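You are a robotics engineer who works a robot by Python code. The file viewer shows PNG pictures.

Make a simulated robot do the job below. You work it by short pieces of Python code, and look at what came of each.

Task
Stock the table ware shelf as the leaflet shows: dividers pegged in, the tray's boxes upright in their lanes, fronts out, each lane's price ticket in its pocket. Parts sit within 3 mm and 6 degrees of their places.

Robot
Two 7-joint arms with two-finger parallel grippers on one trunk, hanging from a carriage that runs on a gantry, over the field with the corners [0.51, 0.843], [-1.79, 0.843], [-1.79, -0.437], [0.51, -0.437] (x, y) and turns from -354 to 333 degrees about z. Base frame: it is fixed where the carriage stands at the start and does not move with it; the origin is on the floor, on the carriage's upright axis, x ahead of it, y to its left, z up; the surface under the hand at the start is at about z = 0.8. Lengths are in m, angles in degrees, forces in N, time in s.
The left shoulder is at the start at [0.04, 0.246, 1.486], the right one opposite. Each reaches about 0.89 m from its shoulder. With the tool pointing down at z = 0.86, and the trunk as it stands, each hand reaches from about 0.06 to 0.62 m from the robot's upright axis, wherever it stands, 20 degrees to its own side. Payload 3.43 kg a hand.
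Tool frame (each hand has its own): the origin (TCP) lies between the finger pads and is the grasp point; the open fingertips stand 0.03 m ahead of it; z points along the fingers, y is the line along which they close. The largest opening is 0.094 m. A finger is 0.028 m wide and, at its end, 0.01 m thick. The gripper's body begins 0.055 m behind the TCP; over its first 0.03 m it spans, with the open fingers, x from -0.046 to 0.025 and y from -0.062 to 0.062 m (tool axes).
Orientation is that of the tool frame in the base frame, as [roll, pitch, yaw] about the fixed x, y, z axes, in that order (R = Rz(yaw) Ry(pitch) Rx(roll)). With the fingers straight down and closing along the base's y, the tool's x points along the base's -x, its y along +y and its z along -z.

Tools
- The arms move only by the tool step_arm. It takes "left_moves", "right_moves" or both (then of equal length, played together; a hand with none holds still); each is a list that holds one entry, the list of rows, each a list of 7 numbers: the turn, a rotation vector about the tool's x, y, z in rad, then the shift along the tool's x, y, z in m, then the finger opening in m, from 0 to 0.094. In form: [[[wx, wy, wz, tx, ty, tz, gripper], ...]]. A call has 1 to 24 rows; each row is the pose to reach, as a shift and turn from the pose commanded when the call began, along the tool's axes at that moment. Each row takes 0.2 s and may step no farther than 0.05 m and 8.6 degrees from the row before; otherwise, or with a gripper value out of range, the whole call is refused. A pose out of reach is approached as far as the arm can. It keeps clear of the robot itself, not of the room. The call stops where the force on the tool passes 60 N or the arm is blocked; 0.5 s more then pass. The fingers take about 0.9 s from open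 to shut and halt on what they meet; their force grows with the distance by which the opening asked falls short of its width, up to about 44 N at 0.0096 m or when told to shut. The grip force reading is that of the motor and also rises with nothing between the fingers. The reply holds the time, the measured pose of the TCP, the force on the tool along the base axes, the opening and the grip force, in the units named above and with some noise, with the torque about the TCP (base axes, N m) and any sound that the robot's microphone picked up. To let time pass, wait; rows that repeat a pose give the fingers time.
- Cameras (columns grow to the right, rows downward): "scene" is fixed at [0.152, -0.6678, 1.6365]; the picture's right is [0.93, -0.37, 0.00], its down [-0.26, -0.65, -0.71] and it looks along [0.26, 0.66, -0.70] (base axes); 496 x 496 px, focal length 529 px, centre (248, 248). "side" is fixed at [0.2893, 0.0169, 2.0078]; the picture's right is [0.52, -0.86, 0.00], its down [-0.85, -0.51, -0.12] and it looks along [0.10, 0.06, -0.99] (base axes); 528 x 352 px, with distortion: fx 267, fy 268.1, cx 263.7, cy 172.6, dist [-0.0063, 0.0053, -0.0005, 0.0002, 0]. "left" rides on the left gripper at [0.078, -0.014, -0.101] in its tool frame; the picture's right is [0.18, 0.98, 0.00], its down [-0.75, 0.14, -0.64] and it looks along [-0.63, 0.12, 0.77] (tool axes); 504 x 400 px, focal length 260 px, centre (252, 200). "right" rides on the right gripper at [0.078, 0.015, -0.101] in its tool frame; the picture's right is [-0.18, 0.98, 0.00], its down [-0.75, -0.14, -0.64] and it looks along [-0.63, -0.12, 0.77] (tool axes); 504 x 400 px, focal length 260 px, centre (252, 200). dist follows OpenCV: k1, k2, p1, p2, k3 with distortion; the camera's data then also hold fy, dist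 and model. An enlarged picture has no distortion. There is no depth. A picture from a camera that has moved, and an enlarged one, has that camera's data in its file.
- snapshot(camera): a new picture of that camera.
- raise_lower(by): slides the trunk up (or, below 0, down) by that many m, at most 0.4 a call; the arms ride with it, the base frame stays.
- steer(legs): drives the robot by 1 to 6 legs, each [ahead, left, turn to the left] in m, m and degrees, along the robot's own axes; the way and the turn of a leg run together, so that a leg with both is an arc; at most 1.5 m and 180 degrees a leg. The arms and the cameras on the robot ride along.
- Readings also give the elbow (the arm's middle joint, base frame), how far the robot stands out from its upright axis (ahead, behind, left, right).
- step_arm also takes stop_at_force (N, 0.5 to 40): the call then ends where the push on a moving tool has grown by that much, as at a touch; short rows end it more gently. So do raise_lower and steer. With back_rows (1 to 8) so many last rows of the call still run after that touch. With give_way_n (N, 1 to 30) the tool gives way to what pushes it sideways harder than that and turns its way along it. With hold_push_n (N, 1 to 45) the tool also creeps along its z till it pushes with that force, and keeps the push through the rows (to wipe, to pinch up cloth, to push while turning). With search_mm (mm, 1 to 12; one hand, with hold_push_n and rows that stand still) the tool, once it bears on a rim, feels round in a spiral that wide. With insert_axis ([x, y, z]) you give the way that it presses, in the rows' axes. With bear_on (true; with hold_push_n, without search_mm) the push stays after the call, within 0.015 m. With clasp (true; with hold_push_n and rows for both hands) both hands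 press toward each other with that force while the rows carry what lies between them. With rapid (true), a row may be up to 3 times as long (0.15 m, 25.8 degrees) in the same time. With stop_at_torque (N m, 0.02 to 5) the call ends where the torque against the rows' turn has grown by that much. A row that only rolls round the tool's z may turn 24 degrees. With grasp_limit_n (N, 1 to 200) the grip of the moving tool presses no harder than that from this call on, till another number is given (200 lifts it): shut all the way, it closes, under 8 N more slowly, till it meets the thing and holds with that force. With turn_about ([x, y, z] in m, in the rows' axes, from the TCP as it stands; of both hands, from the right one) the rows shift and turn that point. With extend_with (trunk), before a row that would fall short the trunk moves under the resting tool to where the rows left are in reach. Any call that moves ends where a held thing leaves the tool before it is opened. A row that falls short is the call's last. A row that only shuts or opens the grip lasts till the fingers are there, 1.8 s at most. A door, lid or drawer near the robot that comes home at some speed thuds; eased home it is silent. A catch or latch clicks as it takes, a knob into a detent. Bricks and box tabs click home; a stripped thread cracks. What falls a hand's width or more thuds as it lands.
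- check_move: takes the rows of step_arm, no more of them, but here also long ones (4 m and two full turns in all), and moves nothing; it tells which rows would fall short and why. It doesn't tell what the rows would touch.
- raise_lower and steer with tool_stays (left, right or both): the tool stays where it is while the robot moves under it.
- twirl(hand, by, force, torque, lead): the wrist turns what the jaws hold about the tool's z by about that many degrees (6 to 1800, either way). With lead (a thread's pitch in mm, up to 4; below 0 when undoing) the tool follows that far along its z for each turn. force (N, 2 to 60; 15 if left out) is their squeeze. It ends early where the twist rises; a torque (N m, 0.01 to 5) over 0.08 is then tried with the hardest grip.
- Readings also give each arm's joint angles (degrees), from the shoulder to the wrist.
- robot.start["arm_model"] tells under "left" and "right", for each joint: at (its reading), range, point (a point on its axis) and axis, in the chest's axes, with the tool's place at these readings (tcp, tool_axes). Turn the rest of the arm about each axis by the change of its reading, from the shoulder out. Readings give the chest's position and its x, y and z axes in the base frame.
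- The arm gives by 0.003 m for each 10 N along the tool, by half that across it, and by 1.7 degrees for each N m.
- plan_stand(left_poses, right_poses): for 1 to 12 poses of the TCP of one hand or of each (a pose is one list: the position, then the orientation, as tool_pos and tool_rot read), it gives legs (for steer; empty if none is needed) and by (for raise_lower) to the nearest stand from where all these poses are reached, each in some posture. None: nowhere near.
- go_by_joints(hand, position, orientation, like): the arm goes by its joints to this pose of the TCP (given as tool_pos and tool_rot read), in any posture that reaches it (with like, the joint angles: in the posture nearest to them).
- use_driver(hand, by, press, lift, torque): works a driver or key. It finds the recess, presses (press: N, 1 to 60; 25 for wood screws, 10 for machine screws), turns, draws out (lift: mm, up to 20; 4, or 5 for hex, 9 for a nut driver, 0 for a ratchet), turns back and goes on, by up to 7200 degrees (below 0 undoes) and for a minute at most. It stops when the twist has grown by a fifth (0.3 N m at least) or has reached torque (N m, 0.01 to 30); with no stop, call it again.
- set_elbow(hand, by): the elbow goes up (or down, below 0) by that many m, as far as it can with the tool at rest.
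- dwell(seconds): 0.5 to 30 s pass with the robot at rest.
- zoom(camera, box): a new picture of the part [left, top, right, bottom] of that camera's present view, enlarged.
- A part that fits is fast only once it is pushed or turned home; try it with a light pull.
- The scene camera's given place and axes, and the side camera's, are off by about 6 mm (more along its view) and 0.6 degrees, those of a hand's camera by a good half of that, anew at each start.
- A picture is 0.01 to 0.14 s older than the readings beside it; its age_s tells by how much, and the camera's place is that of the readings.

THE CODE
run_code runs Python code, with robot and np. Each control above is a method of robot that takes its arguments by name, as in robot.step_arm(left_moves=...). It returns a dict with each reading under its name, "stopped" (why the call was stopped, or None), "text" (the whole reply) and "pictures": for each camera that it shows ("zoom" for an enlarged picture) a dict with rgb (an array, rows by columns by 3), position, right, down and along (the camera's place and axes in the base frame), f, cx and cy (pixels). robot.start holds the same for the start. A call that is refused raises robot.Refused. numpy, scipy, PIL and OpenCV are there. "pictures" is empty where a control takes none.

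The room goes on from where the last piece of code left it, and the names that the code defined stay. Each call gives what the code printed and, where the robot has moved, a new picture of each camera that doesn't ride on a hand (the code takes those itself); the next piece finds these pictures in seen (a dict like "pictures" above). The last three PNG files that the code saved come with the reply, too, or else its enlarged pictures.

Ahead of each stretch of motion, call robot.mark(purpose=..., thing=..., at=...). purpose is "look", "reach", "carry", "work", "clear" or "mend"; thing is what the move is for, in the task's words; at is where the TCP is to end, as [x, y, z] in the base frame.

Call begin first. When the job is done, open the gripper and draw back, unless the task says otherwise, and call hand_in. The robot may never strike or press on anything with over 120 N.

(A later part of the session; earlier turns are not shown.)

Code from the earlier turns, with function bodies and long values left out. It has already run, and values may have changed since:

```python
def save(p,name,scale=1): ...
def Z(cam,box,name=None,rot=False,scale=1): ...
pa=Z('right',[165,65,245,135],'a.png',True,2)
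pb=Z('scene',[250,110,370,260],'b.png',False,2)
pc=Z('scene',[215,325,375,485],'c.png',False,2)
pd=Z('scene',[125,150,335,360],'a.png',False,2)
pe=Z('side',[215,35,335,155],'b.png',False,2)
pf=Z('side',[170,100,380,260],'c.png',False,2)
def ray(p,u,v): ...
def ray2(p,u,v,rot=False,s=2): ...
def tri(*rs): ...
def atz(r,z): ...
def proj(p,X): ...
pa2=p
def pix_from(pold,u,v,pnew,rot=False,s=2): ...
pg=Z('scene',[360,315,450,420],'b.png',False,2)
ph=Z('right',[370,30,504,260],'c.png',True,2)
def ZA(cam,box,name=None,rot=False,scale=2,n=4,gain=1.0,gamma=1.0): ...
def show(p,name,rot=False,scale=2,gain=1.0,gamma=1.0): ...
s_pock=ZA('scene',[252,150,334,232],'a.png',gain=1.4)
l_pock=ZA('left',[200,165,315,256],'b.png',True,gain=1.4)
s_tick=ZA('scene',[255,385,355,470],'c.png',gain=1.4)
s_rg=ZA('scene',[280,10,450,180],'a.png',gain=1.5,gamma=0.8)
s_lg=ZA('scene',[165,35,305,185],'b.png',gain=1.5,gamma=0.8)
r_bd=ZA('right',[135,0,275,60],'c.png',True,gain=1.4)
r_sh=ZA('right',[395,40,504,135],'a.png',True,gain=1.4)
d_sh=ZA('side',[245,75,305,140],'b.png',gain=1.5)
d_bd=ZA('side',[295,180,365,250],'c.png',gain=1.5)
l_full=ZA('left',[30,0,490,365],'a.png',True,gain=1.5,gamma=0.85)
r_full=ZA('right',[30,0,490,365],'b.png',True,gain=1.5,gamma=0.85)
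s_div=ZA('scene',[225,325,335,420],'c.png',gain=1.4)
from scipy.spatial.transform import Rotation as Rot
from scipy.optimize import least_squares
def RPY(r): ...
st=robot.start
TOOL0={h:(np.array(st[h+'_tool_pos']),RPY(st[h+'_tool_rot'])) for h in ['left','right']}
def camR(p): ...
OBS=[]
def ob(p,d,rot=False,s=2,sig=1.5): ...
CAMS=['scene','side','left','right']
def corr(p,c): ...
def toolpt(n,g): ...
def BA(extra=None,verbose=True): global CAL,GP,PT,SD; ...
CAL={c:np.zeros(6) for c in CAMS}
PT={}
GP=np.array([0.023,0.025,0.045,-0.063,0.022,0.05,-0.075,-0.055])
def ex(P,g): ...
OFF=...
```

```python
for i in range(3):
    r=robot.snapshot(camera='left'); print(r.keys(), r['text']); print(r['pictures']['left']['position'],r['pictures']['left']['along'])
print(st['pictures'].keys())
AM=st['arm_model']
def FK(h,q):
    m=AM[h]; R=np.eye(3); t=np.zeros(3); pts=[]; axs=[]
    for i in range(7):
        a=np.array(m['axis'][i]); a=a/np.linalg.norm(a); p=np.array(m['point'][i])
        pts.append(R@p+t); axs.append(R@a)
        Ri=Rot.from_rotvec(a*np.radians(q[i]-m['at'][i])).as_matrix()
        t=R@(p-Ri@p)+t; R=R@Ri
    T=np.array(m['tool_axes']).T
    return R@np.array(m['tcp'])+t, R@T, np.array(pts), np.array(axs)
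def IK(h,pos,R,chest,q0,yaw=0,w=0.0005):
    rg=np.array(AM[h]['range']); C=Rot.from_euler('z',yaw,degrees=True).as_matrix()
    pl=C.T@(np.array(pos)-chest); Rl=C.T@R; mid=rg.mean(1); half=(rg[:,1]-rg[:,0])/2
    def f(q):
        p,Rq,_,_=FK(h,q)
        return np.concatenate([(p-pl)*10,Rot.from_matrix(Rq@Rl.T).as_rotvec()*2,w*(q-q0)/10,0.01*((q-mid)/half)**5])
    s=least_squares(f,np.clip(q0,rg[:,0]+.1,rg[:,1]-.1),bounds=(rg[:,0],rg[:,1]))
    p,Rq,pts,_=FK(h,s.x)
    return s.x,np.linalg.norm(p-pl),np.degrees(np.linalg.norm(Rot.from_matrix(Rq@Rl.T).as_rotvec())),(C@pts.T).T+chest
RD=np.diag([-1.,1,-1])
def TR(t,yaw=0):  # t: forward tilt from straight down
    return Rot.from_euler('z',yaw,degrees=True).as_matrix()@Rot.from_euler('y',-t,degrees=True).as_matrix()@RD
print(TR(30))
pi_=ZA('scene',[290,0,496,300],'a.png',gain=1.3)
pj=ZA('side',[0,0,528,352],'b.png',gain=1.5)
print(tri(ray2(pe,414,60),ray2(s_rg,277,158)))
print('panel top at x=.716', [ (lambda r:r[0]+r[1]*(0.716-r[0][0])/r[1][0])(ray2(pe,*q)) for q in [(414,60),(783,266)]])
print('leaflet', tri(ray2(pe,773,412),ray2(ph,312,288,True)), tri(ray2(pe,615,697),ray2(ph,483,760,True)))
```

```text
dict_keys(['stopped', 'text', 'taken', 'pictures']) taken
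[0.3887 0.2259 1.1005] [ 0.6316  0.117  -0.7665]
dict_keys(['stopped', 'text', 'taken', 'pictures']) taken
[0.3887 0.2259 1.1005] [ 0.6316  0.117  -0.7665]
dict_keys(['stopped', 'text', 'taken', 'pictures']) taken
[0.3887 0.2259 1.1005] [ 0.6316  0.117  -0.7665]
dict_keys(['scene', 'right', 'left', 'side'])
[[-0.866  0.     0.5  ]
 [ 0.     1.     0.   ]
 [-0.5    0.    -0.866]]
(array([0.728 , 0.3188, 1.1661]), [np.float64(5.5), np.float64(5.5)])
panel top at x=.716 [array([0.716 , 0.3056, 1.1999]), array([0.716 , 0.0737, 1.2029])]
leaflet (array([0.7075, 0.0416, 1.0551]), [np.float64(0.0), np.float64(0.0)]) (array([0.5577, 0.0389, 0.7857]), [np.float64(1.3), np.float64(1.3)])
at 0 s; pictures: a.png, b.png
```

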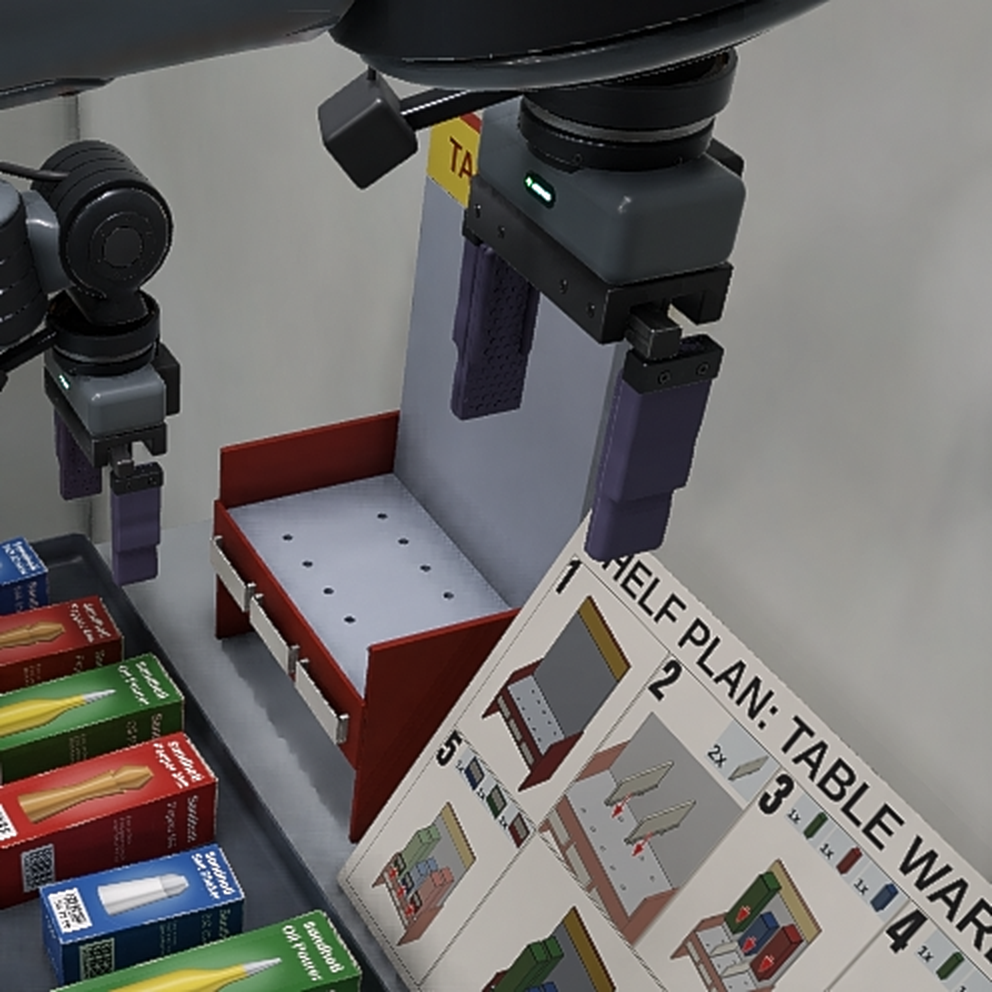

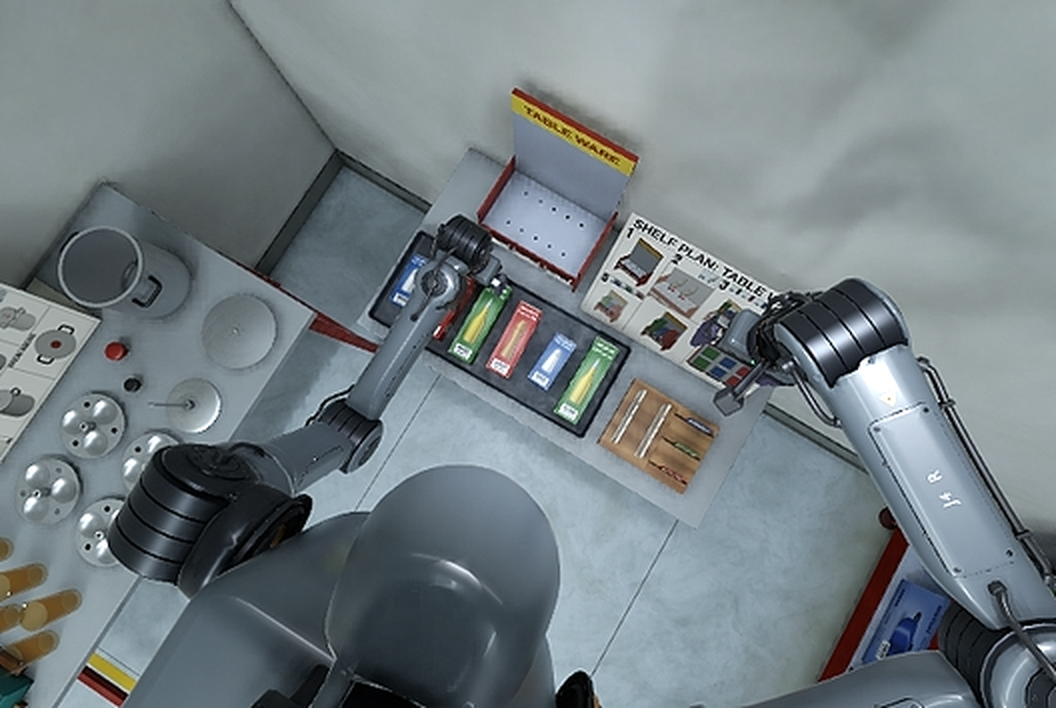

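```python
print(st['pictures']['left']['position'],st['pictures']['right']['position'],r_full['position'])
PR={'div pick':((0.387,-0.176,0.855),20),'div2 pick':((0.387,-0.236,0.855),20),'div place':((0.641,0.2266,0.959),20),'div hover':((0.63,0.2266,1.01),20),
    'G2':((0.452,-0.056,0.842),-25),'B2':((0.437,0.028,0.84),-25),'R2':((0.45,0.127,0.842),-25),
    'Gf':((0.597,0.267,1.05),65),'Gf up':((0.56,0.267,1.12),65),'Rf':((0.597,0.115,1.04),65),'Bf':((0.6,0.19,1.0),65),
    'tR':((0.315,-0.319,0.86),45),'tB':((0.435,-0.319,0.86),45),'pG':((0.548,0.267,0.94),45),'pR':((0.548,0.115,0.94),45)}
PL={'B1':((0.427,0.391,0.84),-25),'R1':((0.446,0.294,0.842),-25),'G1':((0.446,0.213,0.842),-25),'Gb':((0.667,0.267,1.05),65),'Bb':((0.67,0.19,1.0),65),'Rb':((0.667,0.115,1.04),65),'Rb up':((0.64,0.115,1.11),65)}
qn=np.array([20,10,0,80,0,-70,0.])
for ch in [(0.10,0.12,1.486),(0.14,0.12,1.486),(0.12,0.15,1.486)]:
    print('chest',ch)
    for h,D in [('right',PR),('left',PL)]:
        for n,(p,t) in D.items():
            q,ep,er,pts=IK(h,p,TR(t),np.array(ch),qn)
            print(' ',h[0],n.ljust(10),q.round(0),round(ep*1000,1),round(er,1),'elbow',pts[3].round(2))
```

```text
[0.3887 0.2259 1.1005] [ 0.4237 -0.1706  1.3999] [ 0.4237 -0.1706  1.3999]
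chest (0.1, 0.12, 1.486)
  r div pick   [-31.  11.   1. 102. -12. -49.  18.] 0.0 0.0 elbow [-0.01 -0.19  1.19]
  r div2 pick  [-30.   9.  14.  99. -25. -48.  17.] 0.0 0.0 elbow [ 0.   -0.19  1.18]
  r div place  [ 34. -12. -52.  50.  -9. -68.  61.] 0.0 0.0 elbow [ 0.34 -0.03  1.23]
  r div hover  [ 30. -10. -49.  64.  -5. -78.  55.] 0.0 0.0 elbow [ 0.32 -0.04  1.21]
  r G2         [  5.  -4.  -7.  67.   4. -97.   4.] 0.0 0.0 elbow [ 0.2  -0.1   1.15]
  r B2         [  5.  -8. -14.  65.   3. -96.  14.] 0.0 0.0 elbow [ 0.2  -0.07  1.16]
  r R2         [ 17. -14. -16.  45. -29. -89.  50.] 0.0 0.0 elbow [ 0.26 -0.04  1.18]
  r Gf         [ 34. -11. -97.  60.  66. -58.  36.] 0.0 0.0 elbow [ 0.32 -0.03  1.21]
  r Gf up      [ 11. -18. -68.  78.  73. -31.  -8.] 0.0 0.0 elbow [0.21 0.01 1.18]
  r Rf         [  2.   1. -53.  90.  52. -27.   2.] 0.0 0.0 elbow [ 0.17 -0.11  1.15]
  r Bf         [ 14.  -6. -67.  68.  58. -29.  17.] 0.0 0.0 elbow [ 0.23 -0.06  1.16]
  r tR         [-39.   3.  34.  91. -34.  -7.   3.] 0.0 0.0 elbow [-0.05 -0.16  1.21]
  r tB         [-27.  11.  23.  85. -26. -14.  10.] 0.0 0.0 elbow [ 0.02 -0.21  1.18]
  r pG         [ 28. -10. -90.  57.  38. -62.  56.] 0.0 0.0 elbow [ 0.3  -0.04  1.2 ]
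  r pR         [  3.   3. -55.  83.  46. -43.  12.] 0.0 0.0 elbow [ 0.18 -0.12  1.15]
  l B1         [  0.   1.   2.  73.   2. -98.  -4.] 0.0 0.0 elbow [0.17 0.37 1.15]
  l R1         [  4.  -4.  -8.  68.   5. -98.   4.] 0.0 0.0 elbow [0.19 0.34 1.15]
  l G1         [  6.  -8. -14.  63.   2. -96.  14.] 0.0 0.0 elbow [0.21 0.31 1.16]
  l Gb         [ -0.   9. -29.  96.  26. -30.   7.] 0.0 0.0 elbow [0.17 0.41 1.15]
  l Bb         [  7.   5. -42.  79.  36. -24.  13.] 0.0 0.0 elbow [0.21 0.37 1.15]
  l Rb         [ 15.   1. -56.  78.  48. -32.  13.] 0.0 0.0 elbow [0.25 0.35 1.16]
  l Rb up      [ 11.   0. -54.  93.  56. -38.  -3.] 0.0 0.0 elbow [0.23 0.34 1.16]
chest (0.14, 0.12, 1.486)
  r div pick   [-37.  12.   1. 105. -10. -46.  18.] 0.0 0.0 elbow [ 0.  -0.2  1.2]
  r div2 pick  [-36.   8.  15. 102. -24. -45.  16.] 0.0 0.0 elbow [ 0.01 -0.18  1.2 ]
  r div place  [ 27.  -9. -54.  61.  -2. -73.  56.] 0.0 0.0 elbow [ 0.35 -0.05  1.2 ]
  r div hover  [ 25.  -8. -53.  73.   4. -82.  50.] 0.0 0.0 elbow [ 0.34 -0.06  1.19]
  r G2         [ -2.  -3.  -9.  75.   7. -98.   2.] 0.0 0.0 elbow [ 0.2  -0.11  1.15]
  r B2         [ -2.  -7. -17.  72.   8. -96.  11.] 0.0 0.0 elbow [ 0.2  -0.08  1.15]
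  r R2         [  6. -14. -21.  59.  -9. -93.  33.] 0.0 0.0 elbow [ 0.24 -0.03  1.16]
  r Gf         [ 14. -16. -75.  66.  70. -33.  10.] 0.0 0.0 elbow [ 0.27 -0.01  1.18]
  r Gf up      [  63.   -6. -114.   93.    1.  -99.  113.] 0.0 0.0 elbow [ 0.47 -0.06  1.32]
  r Rf         [ -4.   1. -52.  95.  53. -24.  -3.] 0.0 0.0 elbow [ 0.17 -0.11  1.15]
  r Bf         [  6.  -6. -64.  74.  60. -23.   9.] 0.0 0.0 elbow [ 0.23 -0.06  1.16]
  r tR         [-42.   0.  38.  90. -38.  -4.   0.] 0.0 0.0 elbow [-0.03 -0.15  1.22]
  r tB         [-31.   9.  26.  88. -28. -12.   8.] 0.0 0.0 elbow [ 0.03 -0.19  1.19]
  r pG         [ 25.  -9. -94.  61.  48. -64.  49.] 0.0 0.0 elbow [ 0.32 -0.04  1.19]
  r pR         [ -3.   3. -55.  88.  51. -40.   7.] 0.0 0.0 elbow [ 0.18 -0.12  1.15]
  l B1         [ -7.   1.   2.  80.   3. -98.  -5.] 0.0 0.0 elbow [0.17 0.37 1.15]
  l R1         [ -3.  -3.  -9.  76.   7. -98.   2.] 0.0 0.0 elbow [0.19 0.35 1.15]
  l G1         [ -0.  -7. -17.  71.   8. -97.  10.] 0.0 0.0 elbow [0.21 0.32 1.15]
  l Gb         [ -6.  10. -29. 102.  28. -29.   5.] 0.0 0.0 elbow [0.17 0.41 1.15]
  l Bb         [  1.   5. -42.  86.  38. -23.   9.] 0.0 0.0 elbow [0.21 0.38 1.15]
  l Rb         [  9.   1. -55.  84.  51. -30.   7.] 0.0 0.0 elbow [0.25 0.35 1.15]
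  l Rb up      [  4.  -1. -53.  99.  58. -34. -10.] 0.0 0.0 elbow [0.22 0.33 1.15]
chest (0.12, 0.15, 1.486)
  r div pick   [-34.  10.   8. 102. -18. -47.  17.] 0.0 0.0 elbow [-0.   -0.16  1.19]
  r div2 pick  [-31.   8.  20.  98. -30. -45.  16.] 0.0 0.0 elbow [ 0.01 -0.16  1.19]
  r div place  [ 27.  -7. -50.  62.  -1. -72.  51.] 0.0 0.0 elbow [ 0.33 -0.03  1.2 ]
  r div hover  [ 24.  -6. -49.  74.   4. -81.  45.] 0.0 0.0 elbow [ 0.32 -0.04  1.19]
  r G2         [  1.  -2.  -5.  72.   5. -98.   1.] 0.0 0.0 elbow [ 0.2  -0.08  1.15]
  r B2         [  0.  -6. -14.  71.   7. -97.   8.] 0.0 0.0 elbow [ 0.19 -0.06  1.15]
  r R2         [  7. -12. -18.  59.  -6. -93.  28.] 0.0 0.0 elbow [ 0.23 -0.01  1.16]
  r Gf         [ 14. -11. -71.  71.  67. -32.   8.] 0.0 0.0 elbow [ 0.25 -0.    1.17]
  r Gf up      [  2. -15. -64.  88.  71. -26. -15.] 0.0 0.0 elbow [0.19 0.02 1.17]
  r Rf         [ -4.   4. -48.  97.  49. -26.  -1.] 0.0 0.0 elbow [ 0.16 -0.1   1.15]
  r Bf         [  6.  -3. -60.  77.  56. -24.   9.] 0.0 0.0 elbow [ 0.21 -0.05  1.15]
  r tR         [-37.   3.  41.  87. -41.  -5.   1.] 0.0 0.0 elbow [-0.03 -0.13  1.2 ]
  r tB         [-27.  11.  29.  83. -32. -12.   8.] 0.0 0.0 elbow [ 0.04 -0.18  1.18]
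  r pG         [ 21.  -6. -85.  64.  50. -58.  39.] 0.0 0.0 elbow [ 0.28 -0.03  1.18]
  r pR         [ -4.   5. -50.  90.  45. -41.   8.] 0.0 0.0 elbow [ 0.16 -0.1   1.15]
  l B1         [ -3.  -0.  -2.  77.   4. -98.  -3.] 0.0 0.0 elbow [0.17 0.4  1.15]
  l R1         [  1.  -5. -11.  71.   7. -98.   6.] 0.0 0.0 elbow [0.2  0.36 1.15]
  l G1         [  4. -10. -17.  65.   3. -95.  17.] 0.0 0.0 elbow [0.21 0.33 1.16]
  l Gb         [ -1.   8. -34.  97.  32. -30.   5.] 0.0 0.0 elbow [0.18 0.43 1.15]
  l Bb         [  7.   3. -47.  79.  41. -25.  12.] 0.0 0.0 elbow [0.23 0.39 1.15]
  l Rb         [ 16.  -1. -61.  76.  53. -33.  13.] 0.0 0.0 elbow [0.27 0.36 1.17]
  l Rb up      [ 11.  -3. -57.  91.  60. -36.  -5.] 0.0 0.0 elbow [0.24 0.35 1.16]
at 0 s; pictures: none, as the robot has not moved
```

```python
def rel(p0,R0,p,R,g): return list(map(float,np.concatenate([Rot.from_matrix(R0.T@R).as_rotvec(),R0.T@(np.array(p)-p0),[g]])))
def chk(seq,base,mirror):
    p0,R0=TOOL0['left']; rows=[]
    for p,t in seq:
        q=np.array(p)-np.array([base[0],base[1],0])
        if mirror: q[1]*=-1
        rows.append(rel(p0,R0,q,TR(t),0.06))
    try: return robot.check_move(left_moves=[rows])['text']
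    except robot.Refused as e: return 'refused '+str(e)
up=lambda a,dz,dx=0:((a[0][0]+dx,a[0][1],a[0][2]+dz),a[1])
s1=[up(PR['div pick'],.08),PR['div pick'],up(PR['div pick'],.15),PR['div hover'],PR['div place'],PR['div hover'],up(PR['div2 pick'],.1),PR['div2 pick']]
s2=[up(PR['G2'],.08),PR['G2'],up(PR['G2'],.12),PR['Gf up'],PR['Gf'],up(PR['Gf'],.04,-.1),up(PR['R2'],.1),PR['R2'],up(PR['R2'],.15),up(PR['Rf'],.06),PR['Rf'],PR['Bf']]
s3=[up(PR['tR'],.08),PR['tR'],up(PR['tR'],.1),up(PR['pR'],.04),PR['pR'],up(PR['tB'],.1),PR['tB'],up(PR['tB'],.1),up(PR['pG'],.04),PR['pG']]
s4=[up(PL['B1'],.08),PL['B1'],up(PL['B1'],.15),up(PL['Bb'],.07,-.04),PL['Bb'],up(PL['Bb'],.04,-.1),up(PL['G1'],.1),PL['G1'],up(PL['G1'],.15),PL['Rb up'],PL['Rb']]
for base in [(0.10,0.14),(0.10,0.19),(0.13,0.17)]:
    print('BASE',base)
    for s,m in [(s1,True),(s2,True),(s3,True),(s4,False)]: print('   ',chk(s,base,m))
def p6(a): return list(a[0])+list(Rot.from_matrix(TR(a[1])).as_euler('xyz',degrees=True))
print(robot.plan_stand(left_poses=[p6(v) for v in PL.values()],right_poses=[p6(PR[k]) for k in ['div2 pick','div place','G2','R2','Gf','Gf up','Rf','Bf','tR','tB','pG','pR']])['text'])
```

```text
BASE (0.1, 0.14)
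    every row is in reach
    left hand would fall short: row 1, 3, 4, 7, 8, 9 (row 1: the arm would meet the robot's body; short by 0.059 m and 10.0 degrees; another posture of the arm reaches the last pose; with extend_with the robot looks for a place from which the rows are in reach)
    left hand would fall short: row 9 (row 9: the arm would meet the robot's body; short by 0.137 m and 0.0 degrees; another posture of the arm reaches the last pose; with extend_with the robot looks for a place from which the rows are in reach)
    left hand would fall short: row 1, 3, 4, 9, 10 (row 1: the arm would meet the robot's body; short by 0.11 m and 17.0 degrees; another posture of the arm reaches the last pose; with extend_with the robot looks for a place from which the rows are in reach)
BASE (0.1, 0.19)
    every row is in reach
    left hand would fall short: row 1, 3, 4, 7, 8 (row 1: the arm would meet the robot's body; short by 0.091 m and 16.0 degrees; another posture of the arm reaches the last pose; with extend_with the robot looks for a place from which the rows are in reach)
    left hand would fall short: row 9 (row 9: the arm would meet the robot's body; short by 0.073 m and 0.0 degrees; another posture of the arm reaches the last pose; with extend_with the robot looks for a place from which the rows are in reach)
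    left hand would fall short: row 1, 3, 4, 7, 8, 9 (row 1: the arm would meet the robot's body; short by 0.082 m and 12.0 degrees; another posture of the arm reaches the last pose; with extend_with the robot looks for a place from which the rows are in reach)
BASE (0.13, 0.17)
    every row is in reach
    left hand would fall short: row 1, 3, 4, 7, 8, 9 (row 1: the arm would meet the robot's body; short by 0.101 m and 15.0 degrees; another posture of the arm reaches the last pose; with extend_with the robot looks for a place from which the rows are in reach)
    left hand would fall short: row 9 (row 9: the arm would meet the robot's body; short by 0.112 m and 0.0 degrees; another posture of the arm reaches the last pose; with extend_with the robot looks for a place from which the rows are in reach)
    left hand would fall short: row 1, 3, 4, 7, 8, 9 (row 1: the arm would meet the robot's body; short by 0.117 m and 15.0 degrees; another posture of the arm reaches the last pose; with extend_with the robot looks for a place from which the rows are in reach)
legs: [[0.15, 0.15, 0.0]]
by: -0.1
at 0 s; pictures: scene, side
```

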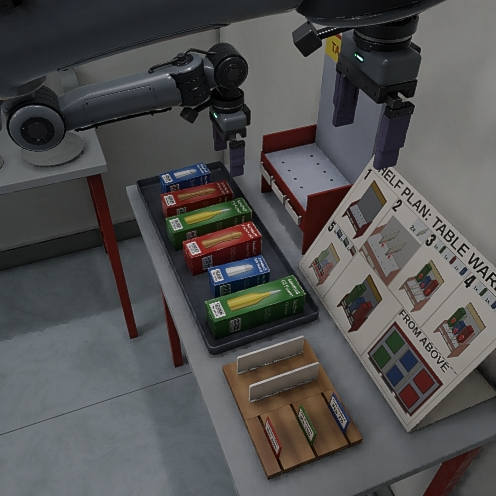

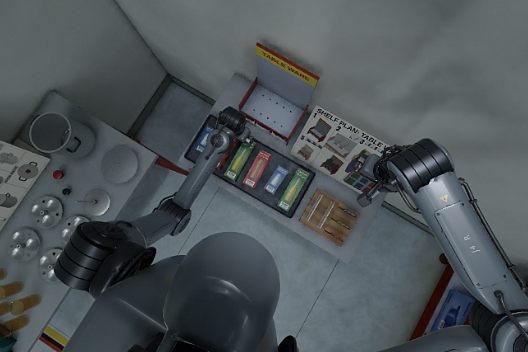

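```python
import time,re
def chk(seq,base,mirror=True):
    p0,R0=TOOL0['left']; rows=[]
    for p,t in seq:
        q=np.array(p)-np.array(base)
        if mirror: q[1]*=-1
        rows.append(rel(p0,R0,q,TR(t),0.06))
    try:
        s=robot.check_move(left_moves=[rows])['text']
        return 'ok' if 'every row' in s else re.sub(r'; another.*|left hand would fall short: |; with ext.*','',s)
    except robot.Refused as e: return 'refused '+str(e)
def boxseq(x,y,ly,a,z,back):
    X=0.667 if back else 0.597
    return [((x+0.02,y,0.91),-a+8),((x,y,0.842),-a),((x,y,0.92),-a+8),((0.48,(y+ly)/2,1.04),25),((X-0.03,ly,z+0.06),90-a),((X,ly,z),90-a),((X-0.09,ly,z+0.04),90-a)]
t0=time.time()
for base in [(0.08,0.36,0),(0.08,0.42,0),(0.13,0.40,0),(0.10,0.40,-0.04)]:
    print('BASE',base); a=20
    print('  div',chk(s1,base))
    print('  tick',chk(s3,base))
    for n,x,y,ly,z,bk in [('G2',.452,-.056,.267,1.05,1),('R2',.45,.127,.115,1.04,1),('B1',.427,.391,.19,1.0,0),('R1',.446,.294,.115,1.04,0),('G1',.446,.213,.267,1.05,0)]:
        print('  ',n,chk(boxseq(x,y,ly,a,z,bk),base))
print(time.time()-t0)
for n,q in [('pot rim c',(97,265)),('pot rim near',(135,250)),('table corner',(318,318)),('table far',(103,183))]:
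    print(n,[atz(ray2(pj,*q),z).round(3) for z in (0.8,0.9,1.0,1.05)])
print('floor corner',atz(ray2(pj,338,152),0.1))
```

```text
BASE (0.08, 0.36, 0)
  div ok
  tick ok
   G2 ok
   R2 ok
   B1 row 1, 2, 3 (row 1: the arm would meet the robot's body; short by 0.029 m and 1.0 degrees
   R1 ok
   G1 ok
BASE (0.08, 0.42, 0)
  div ok
  tick row 4, 7 (row 4: the arm would meet the robot's body; short by 0.147 m and 0.0 degrees
   G2 ok
   R2 ok
   B1 ok
   R1 ok
   G1 ok
BASE (0.13, 0.4, 0)
  div ok
  tick ok
   G2 row 4, 5, 6, 7 (row 4: the arm would meet the robot's body; short by 0.086 m and 16.0 degrees
   R2 ok
   B1 ok
   R1 ok
   G1 ok
BASE (0.1, 0.4, -0.04)
  div row 4, 5, 6, 7 (row 4: the arm would meet the robot's body; short by 0.353 m and 0.0 degrees
  tick ok
   G2 row 1, 2, 3, 4 (row 1: the arm would meet the robot's body; short by 0.179 m and 9.0 degrees
   R2 row 1, 3, 4, 5, 6, 7 (row 1: the arm would meet the robot's body; short by 0.05 m and 5.0 degrees
   B1 row 2 (row 2: the arm would meet the robot's body; short by 0.013 m and 1.0 degrees
   R1 ok
   G1 ok
15.34893536567688
pot rim c [array([0.063, 1.051, 0.8  ]), array([0.081, 0.965, 0.9  ]), array([0.1 , 0.88, 1.  ]), array([0.11 , 0.837, 1.05 ])]
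pot rim near [array([0.137, 0.997, 0.8  ]), array([0.15 , 0.916, 0.9  ]), array([0.163, 0.835, 1.   ]), array([0.169, 0.794, 1.05 ])]
table corner [array([0.225, 0.542, 0.8  ]), array([0.23 , 0.498, 0.9  ]), array([0.236, 0.455, 1.   ]), array([0.238, 0.433, 1.05 ])]
table far [array([0.231, 1.159, 0.8  ]), array([0.235, 1.065, 0.9  ]), array([0.24, 0.97, 1.  ]), array([0.243, 0.923, 1.05 ])]
floor corner [0.7547 1.1366 0.1   ]
at 0 s; pictures: scene, side
```

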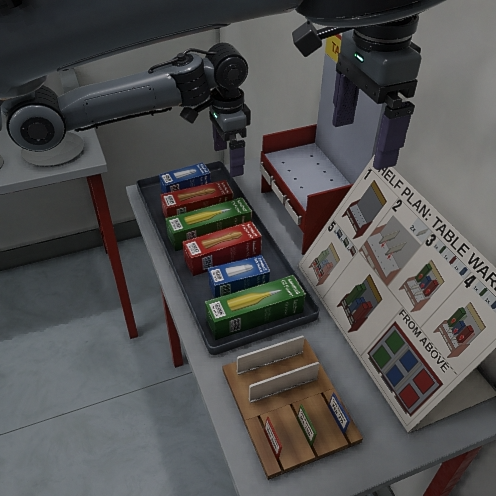

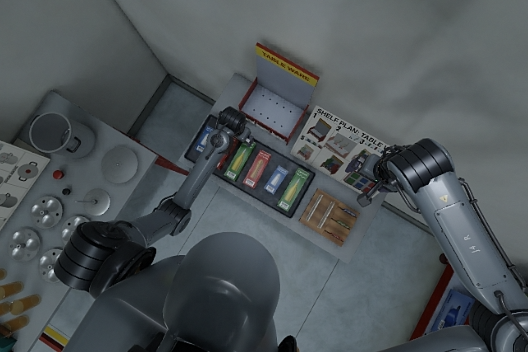

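```python
ch0=np.array([0,0.0005,1.486])
gD2=np.array([0.3875,-0.2357,0.855]); RDv=TR(20)
pre=gD2-RDv[:,2]*0.095
q1,ep,er,pts=IK('right',pre,RDv,ch0,qn); print(pre,q1.round(1),ep,er)
q0=np.array(st['right_joint angles'])
for s in np.linspace(0,1,11):
    p,R,pts,_=FK('right',q0+(q1-q0)*s); print(round(s,1),(p+ch0).round(3),'z axis',R[:,2].round(2),'elbow',(pts[3]+ch0).round(2),'wrist',(pts[5]+ch0).round(2))
p0,R0=TOOL0['right']
print(robot.check_move(right_moves=[[rel(p0,R0,pre,RDv,0.04),rel(p0,R0,gD2,RDv,0.04)]])['text'])
for base in [(0.08,0.38,0),(0.06,0.37,0),(0.10,0.38,0)]:
    print('BASE',base)
    print('  div',chk(s1,base)); print('  tick',chk(s3,base))
    for n,x,y,ly,z,bk,a in [('G2',.452,-.056,.267,1.05,1,20),('B2',.437,.028,.19,1.0,1,20),('B1',.427,.391,.19,1.0,0,20),('B1',.427,.391,.19,1.0,0,14)]:
        print('  ',n,a,chk(boxseq(x,y,ly,a,z,bk),base))
```

```text
[ 0.355  -0.2357  0.9443] [-23.4   9.   -5.6 112.5  -7.1 -68.3  16.9] 5.407246828549721e-07 0.00018665582075699352
0.0 [ 0.501 -0.186  1.299] z axis [ 0.  0. -1.] elbow [ 0.32 -0.41  1.58] wrist [ 0.5  -0.19  1.49]
0.1 [ 0.496 -0.097  1.25 ] z axis [ 0.04  0.19 -0.98] elbow [ 0.34 -0.4   1.52] wrist [ 0.49 -0.13  1.44]
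0.2 [ 0.48  -0.013  1.222] z axis [ 0.06  0.41 -0.91] elbow [ 0.35 -0.38  1.46] wrist [ 0.47 -0.09  1.4 ]
0.3 [0.466 0.057 1.216] z axis [ 0.1   0.61 -0.79] elbow [ 0.34 -0.37  1.39] wrist [ 0.45 -0.06  1.37]
0.4 [0.465 0.102 1.223] z axis [ 0.18  0.75 -0.63] elbow [ 0.32 -0.36  1.32] wrist [ 0.43 -0.04  1.34]
0.5 [0.479 0.115 1.227] z axis [ 0.32  0.8  -0.5 ] elbow [ 0.28 -0.35  1.26] wrist [ 0.42 -0.04  1.32]
0.6 [0.502 0.092 1.213] z axis [ 0.48  0.75 -0.44] elbow [ 0.22 -0.34  1.21] wrist [ 0.41 -0.05  1.3 ]
0.7 [0.519 0.038 1.171] z axis [ 0.62  0.62 -0.49] elbow [ 0.16 -0.32  1.18] wrist [ 0.4  -0.08  1.26]
0.8 [ 0.509 -0.043  1.102] z axis [ 0.66  0.42 -0.62] elbow [ 0.09 -0.31  1.16] wrist [ 0.38 -0.12  1.22]
0.9 [ 0.457 -0.138  1.019] z axis [ 0.57  0.2  -0.79] elbow [ 0.01 -0.31  1.15] wrist [ 0.35 -0.17  1.17]
1.0 [ 0.355 -0.236  0.944] z axis [ 0.34 -0.   -0.94] elbow [-0.06 -0.3   1.17] wrist [ 0.29 -0.24  1.12]
every row is in reach
BASE (0.08, 0.38, 0)
  div ok
  tick ok
   G2 20 ok
   B2 20 ok
   B1 20 row 1, 2, 3 (row 1: the arm would meet the robot's body; short by 0.007 m and 0.0 degrees
   B1 14 ok
BASE (0.06, 0.37, 0)
  div ok
  tick ok
   G2 20 ok
   B2 20 ok
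   B1 20 row 1, 2, 3 (row 1: the arm would meet the robot's body; short by 0.033 m and 1.0 degrees
   B1 14 ok
BASE (0.1, 0.38, 0)
  div ok
  tick ok
   G2 20 ok
   B2 20 ok
   B1 20 row 2, 3 (row 2: the arm would meet the robot's body; short by 0.059 m and 7.0 degrees
   B1 14 ok
at 0 s; pictures: scene, side
```

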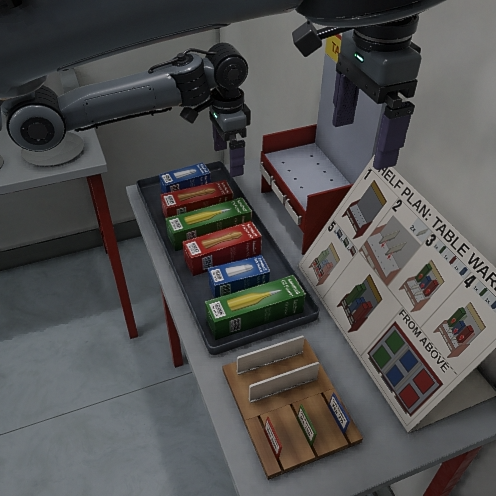

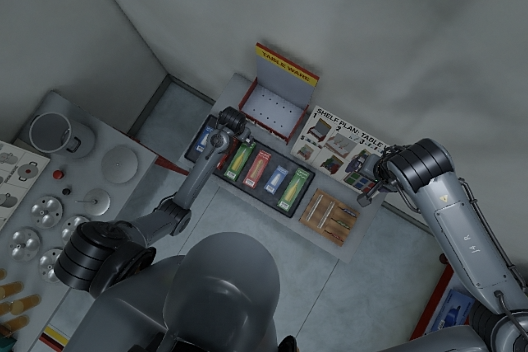

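```python
CMD={'p':np.array([0.5007,-0.1862,1.2985]),'R':RD.copy(),'g':0.094}
LOG=[]
def plan(wps,v=0.042,w=7.0,blend=0.04,nmin=2,ease=True):
    # wps: list of (pos,R,grip). returns absolute poses, corners rounded, eased ends
    P=[np.concatenate([CMD['p'],[0,0,0],[CMD['g']]])]
    for p,R,g in wps: P.append(np.concatenate([p,Rot.from_matrix(CMD['R'].T@R).as_rotvec(),[g]]))
    P=np.array(P); dense=[P[0]]
    def seg(a,b): 
        for s in np.linspace(0,1,30)[1:]: dense.append(a+(b-a)*s)
    cur=P[0]
    for i in range(1,len(P)-1):
        b=blend[i-1] if isinstance(blend,(list,tuple)) else blend
        l1=np.linalg.norm(P[i,:3]-P[i-1,:3])+1e-9; l2=np.linalg.norm(P[i+1,:3]-P[i,:3])+1e-9
        A=P[i]+(P[i-1]-P[i])*min(b/l1,0.5); B=P[i]+(P[i+1]-P[i])*min(b/l2,0.5)
        seg(cur,A)
        for s in np.linspace(0,1,30)[1:]: dense.append((1-s)**2*A+2*s*(1-s)*P[i]+s*s*B)
        cur=B
    seg(cur,P[-1]); D=np.array(dense); d=np.diff(D,axis=0)
    c=np.maximum(np.linalg.norm(d[:,:3],axis=1)/v,np.degrees(np.linalg.norm(d[:,3:6],axis=1))/w)+1e-6
    T=np.concatenate([[0],np.cumsum(c)]); tot=T[-1]
    n=max(nmin,int(np.ceil(tot+(1.5 if ease else 0)-1e-3)))
    wt=np.ones(n)
    if ease and n>=4: wt[0]=0.5; wt[-1]=0.3; wt[-2]=0.7
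    ts=np.cumsum(wt)/wt.sum()*tot
    out=[]
    for t in ts:
        x=np.array([np.interp(t,T,D[:,k]) for k in range(7)])
        out.append((x[:3],CMD['R']@Rot.from_rotvec(x[3:6]).as_matrix(),float(np.clip(x[6],0,0.094))))
    return out
def rows_of(poses): return [rel(CMD['p'],CMD['R'],p,R,g) for p,R,g in poses]
def brief(r):
    global LAST; LAST=r
    print('t',r['time'],'stop',r['stopped'],'pos',r['right_tool_pos'],'rot',r['right_tool_rot'],'F',r['right_force'],'T',r['right_ft_torque'],'gap',r['right_finger_gap'],'gf',r['right_grasp_force'])
    print('   cmd',CMD['p'],'err mm',((np.array(r['right_tool_pos'])-CMD['p'])*1000).round(1),'deg',np.degrees(Rot.from_matrix(RPY(r['right_tool_rot'])@CMD['R'].T).as_rotvec()).round(2),'q',r['right_joint angles'],'chest',r['chest position'])
    ex_=[l for l in r['text'].split('\n') if not re.match(r'(time|left_|right_(tool|force|ft|finger|grasp|joint|elbow)|trunk|robot x|stands|chest)',l)]
    if ex_: print('   ',ex_)
    LOG.append((r['time'],CMD['p'].copy(),np.array(r['right_tool_pos'])))
def play(poses,check=True,**kw):
    assert len(poses)<=24,len(poses)
    rows=rows_of(poses)
    if check:
        s=robot.check_move(right_moves=[rows])['text']
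        if 'every row' not in s: raise RuntimeError(s)
    r=robot.step_arm(right_moves=[rows],**kw)
    CMD['g']=poses[-1][2]
    if r['stopped']: CMD['p']=np.array(r['right_tool_pos']); CMD['R']=poses[-1][1]
    else: CMD['p'],CMD['R']=np.array(poses[-1][0]),poses[-1][1]
    brief(r); return r
def go(wps,v=0.042,w=7.0,blend=0.04,nmin=2,ease=True,**kw): return play(plan(wps,v,w,blend,nmin,ease),**kw)
robot.mark(purpose='reach',thing='divider',at=list(map(float,gD2)))
r=go([(gD2-RDv[:,2]*0.20,RDv,0.05),(pre,RDv,0.036)],blend=0.08)
print(r['text'])
v1=ZA('right',[0,0,504,400],'a.png',True,n=1,gain=1.2)
print(RDv.T@(v1['position']-pre))
```

```text
t 3.5 stop None pos [0.3551, -0.2363, 0.9432] rot [-180.0, 19.8, -179.8] F [0.0, -0.4, 0.3] T [-0.02, 0.01, -0.01] gap 0.0361 gf 0.0
   cmd [ 0.355  -0.2357  0.9443] err mm [ 0.1 -0.6 -1.1] deg [-0.   0.2  0.2] q [66.9, 48.9, -123.5, 111.6, -28.1, -46.3, 133.6] chest [-0.0002, 0.0011, 1.485]
    ["right joints allow a turn about the tool's z of: [190.0, -320.0]"]
time: 3.5
left_tool_pos: [0.4658, 0.2419, 1.0]
left_tool_rot: [-180.0, 0.0, -180.0]
left_force: [0.1, -0.5, 0.5]
left_ft_torque: [-0.03, 0.0, 0.0]
left_finger_gap: 0.0941
left_grasp_force: 0.1
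left_joint angles: [5.8, 0.2, -1.3, 95.2, 1.7, -101.1, -0.4]
left_elbow: [0.1038, 0.2458, 1.1517]
right_tool_pos: [0.3551, -0.2363, 0.9432]
right_tool_rot: [-180.0, 19.8, -179.8]
right_force: [0.0, -0.4, 0.3]
right_ft_torque: [-0.02, 0.01, -0.01]
right_finger_gap: 0.0361
right_grasp_force: 0.0
right_joint angles: [66.9, 48.9, -123.5, 111.6, -28.1, -46.3, 133.6]
right_elbow: [0.2542, -0.4859, 1.377]
right joints allow a turn about the tool's z of: [190.0, -320.0]
trunk travel left (down, up): [-0.639, 0.142]
robot x, y, heading: [0.0001, 0.0025, -0.3]
stands out: [0.512, 0.094, 0.304, 0.566]
chest position: [-0.0002, 0.0011, 1.485]
chest axes: [[1.0, 0.0, 0.0], [0.0, 1.0, 0.0], [0.0, 0.0, 1.0]]
[ 0.0779  0.0144 -0.1013]
at 4 s; pictures: scene, side, a.png
```

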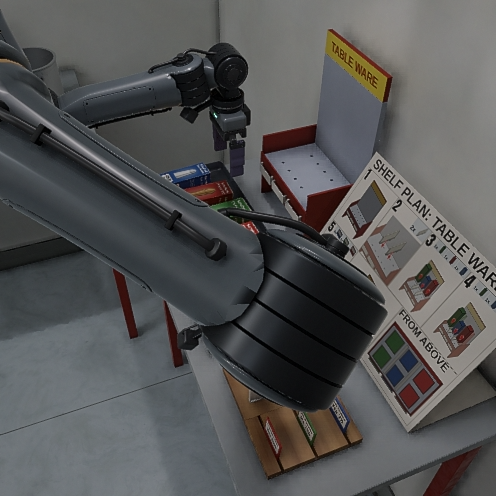

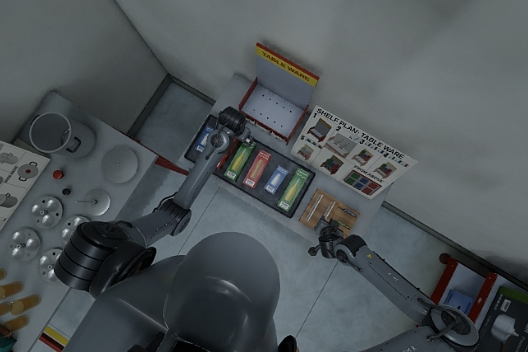

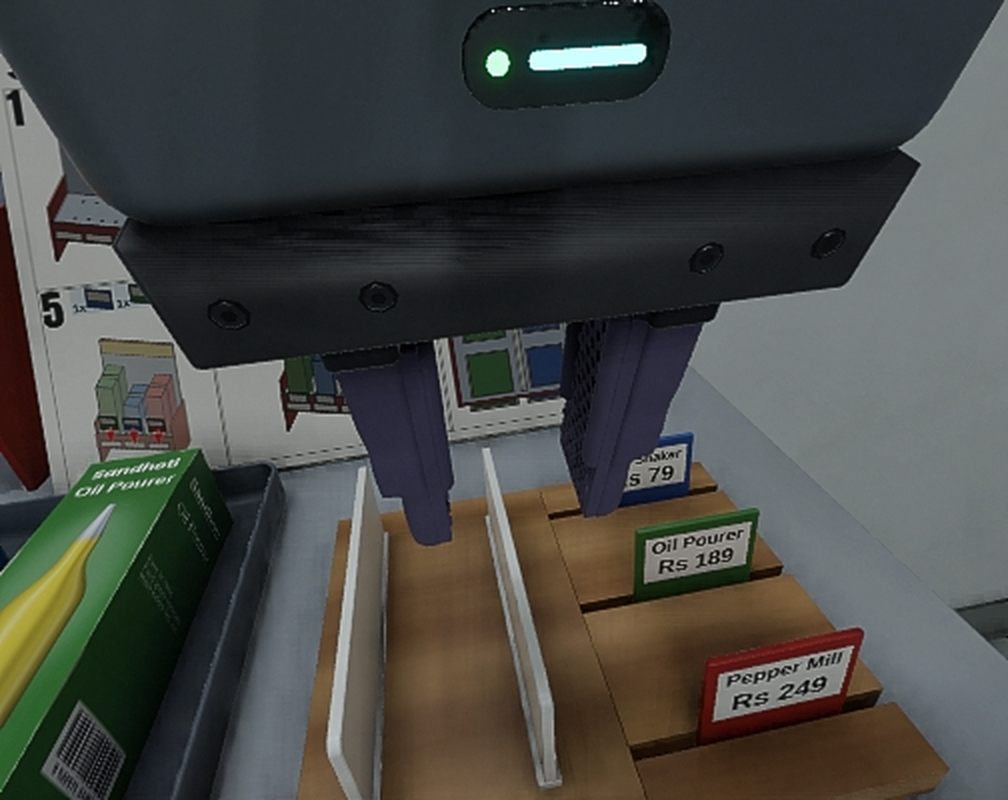

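```python
v1a=ZA('right',[195,0,365,190],'a.png',True,gain=1.4)
v1b=ZA('right',[20,0,240,190],'b.png',True,gain=1.4)
v1c=ZA('right',[340,0,504,200],'c.png',True,gain=1.4)
```

```text
at 4 s; pictures: a.png, b.png, c.png
```

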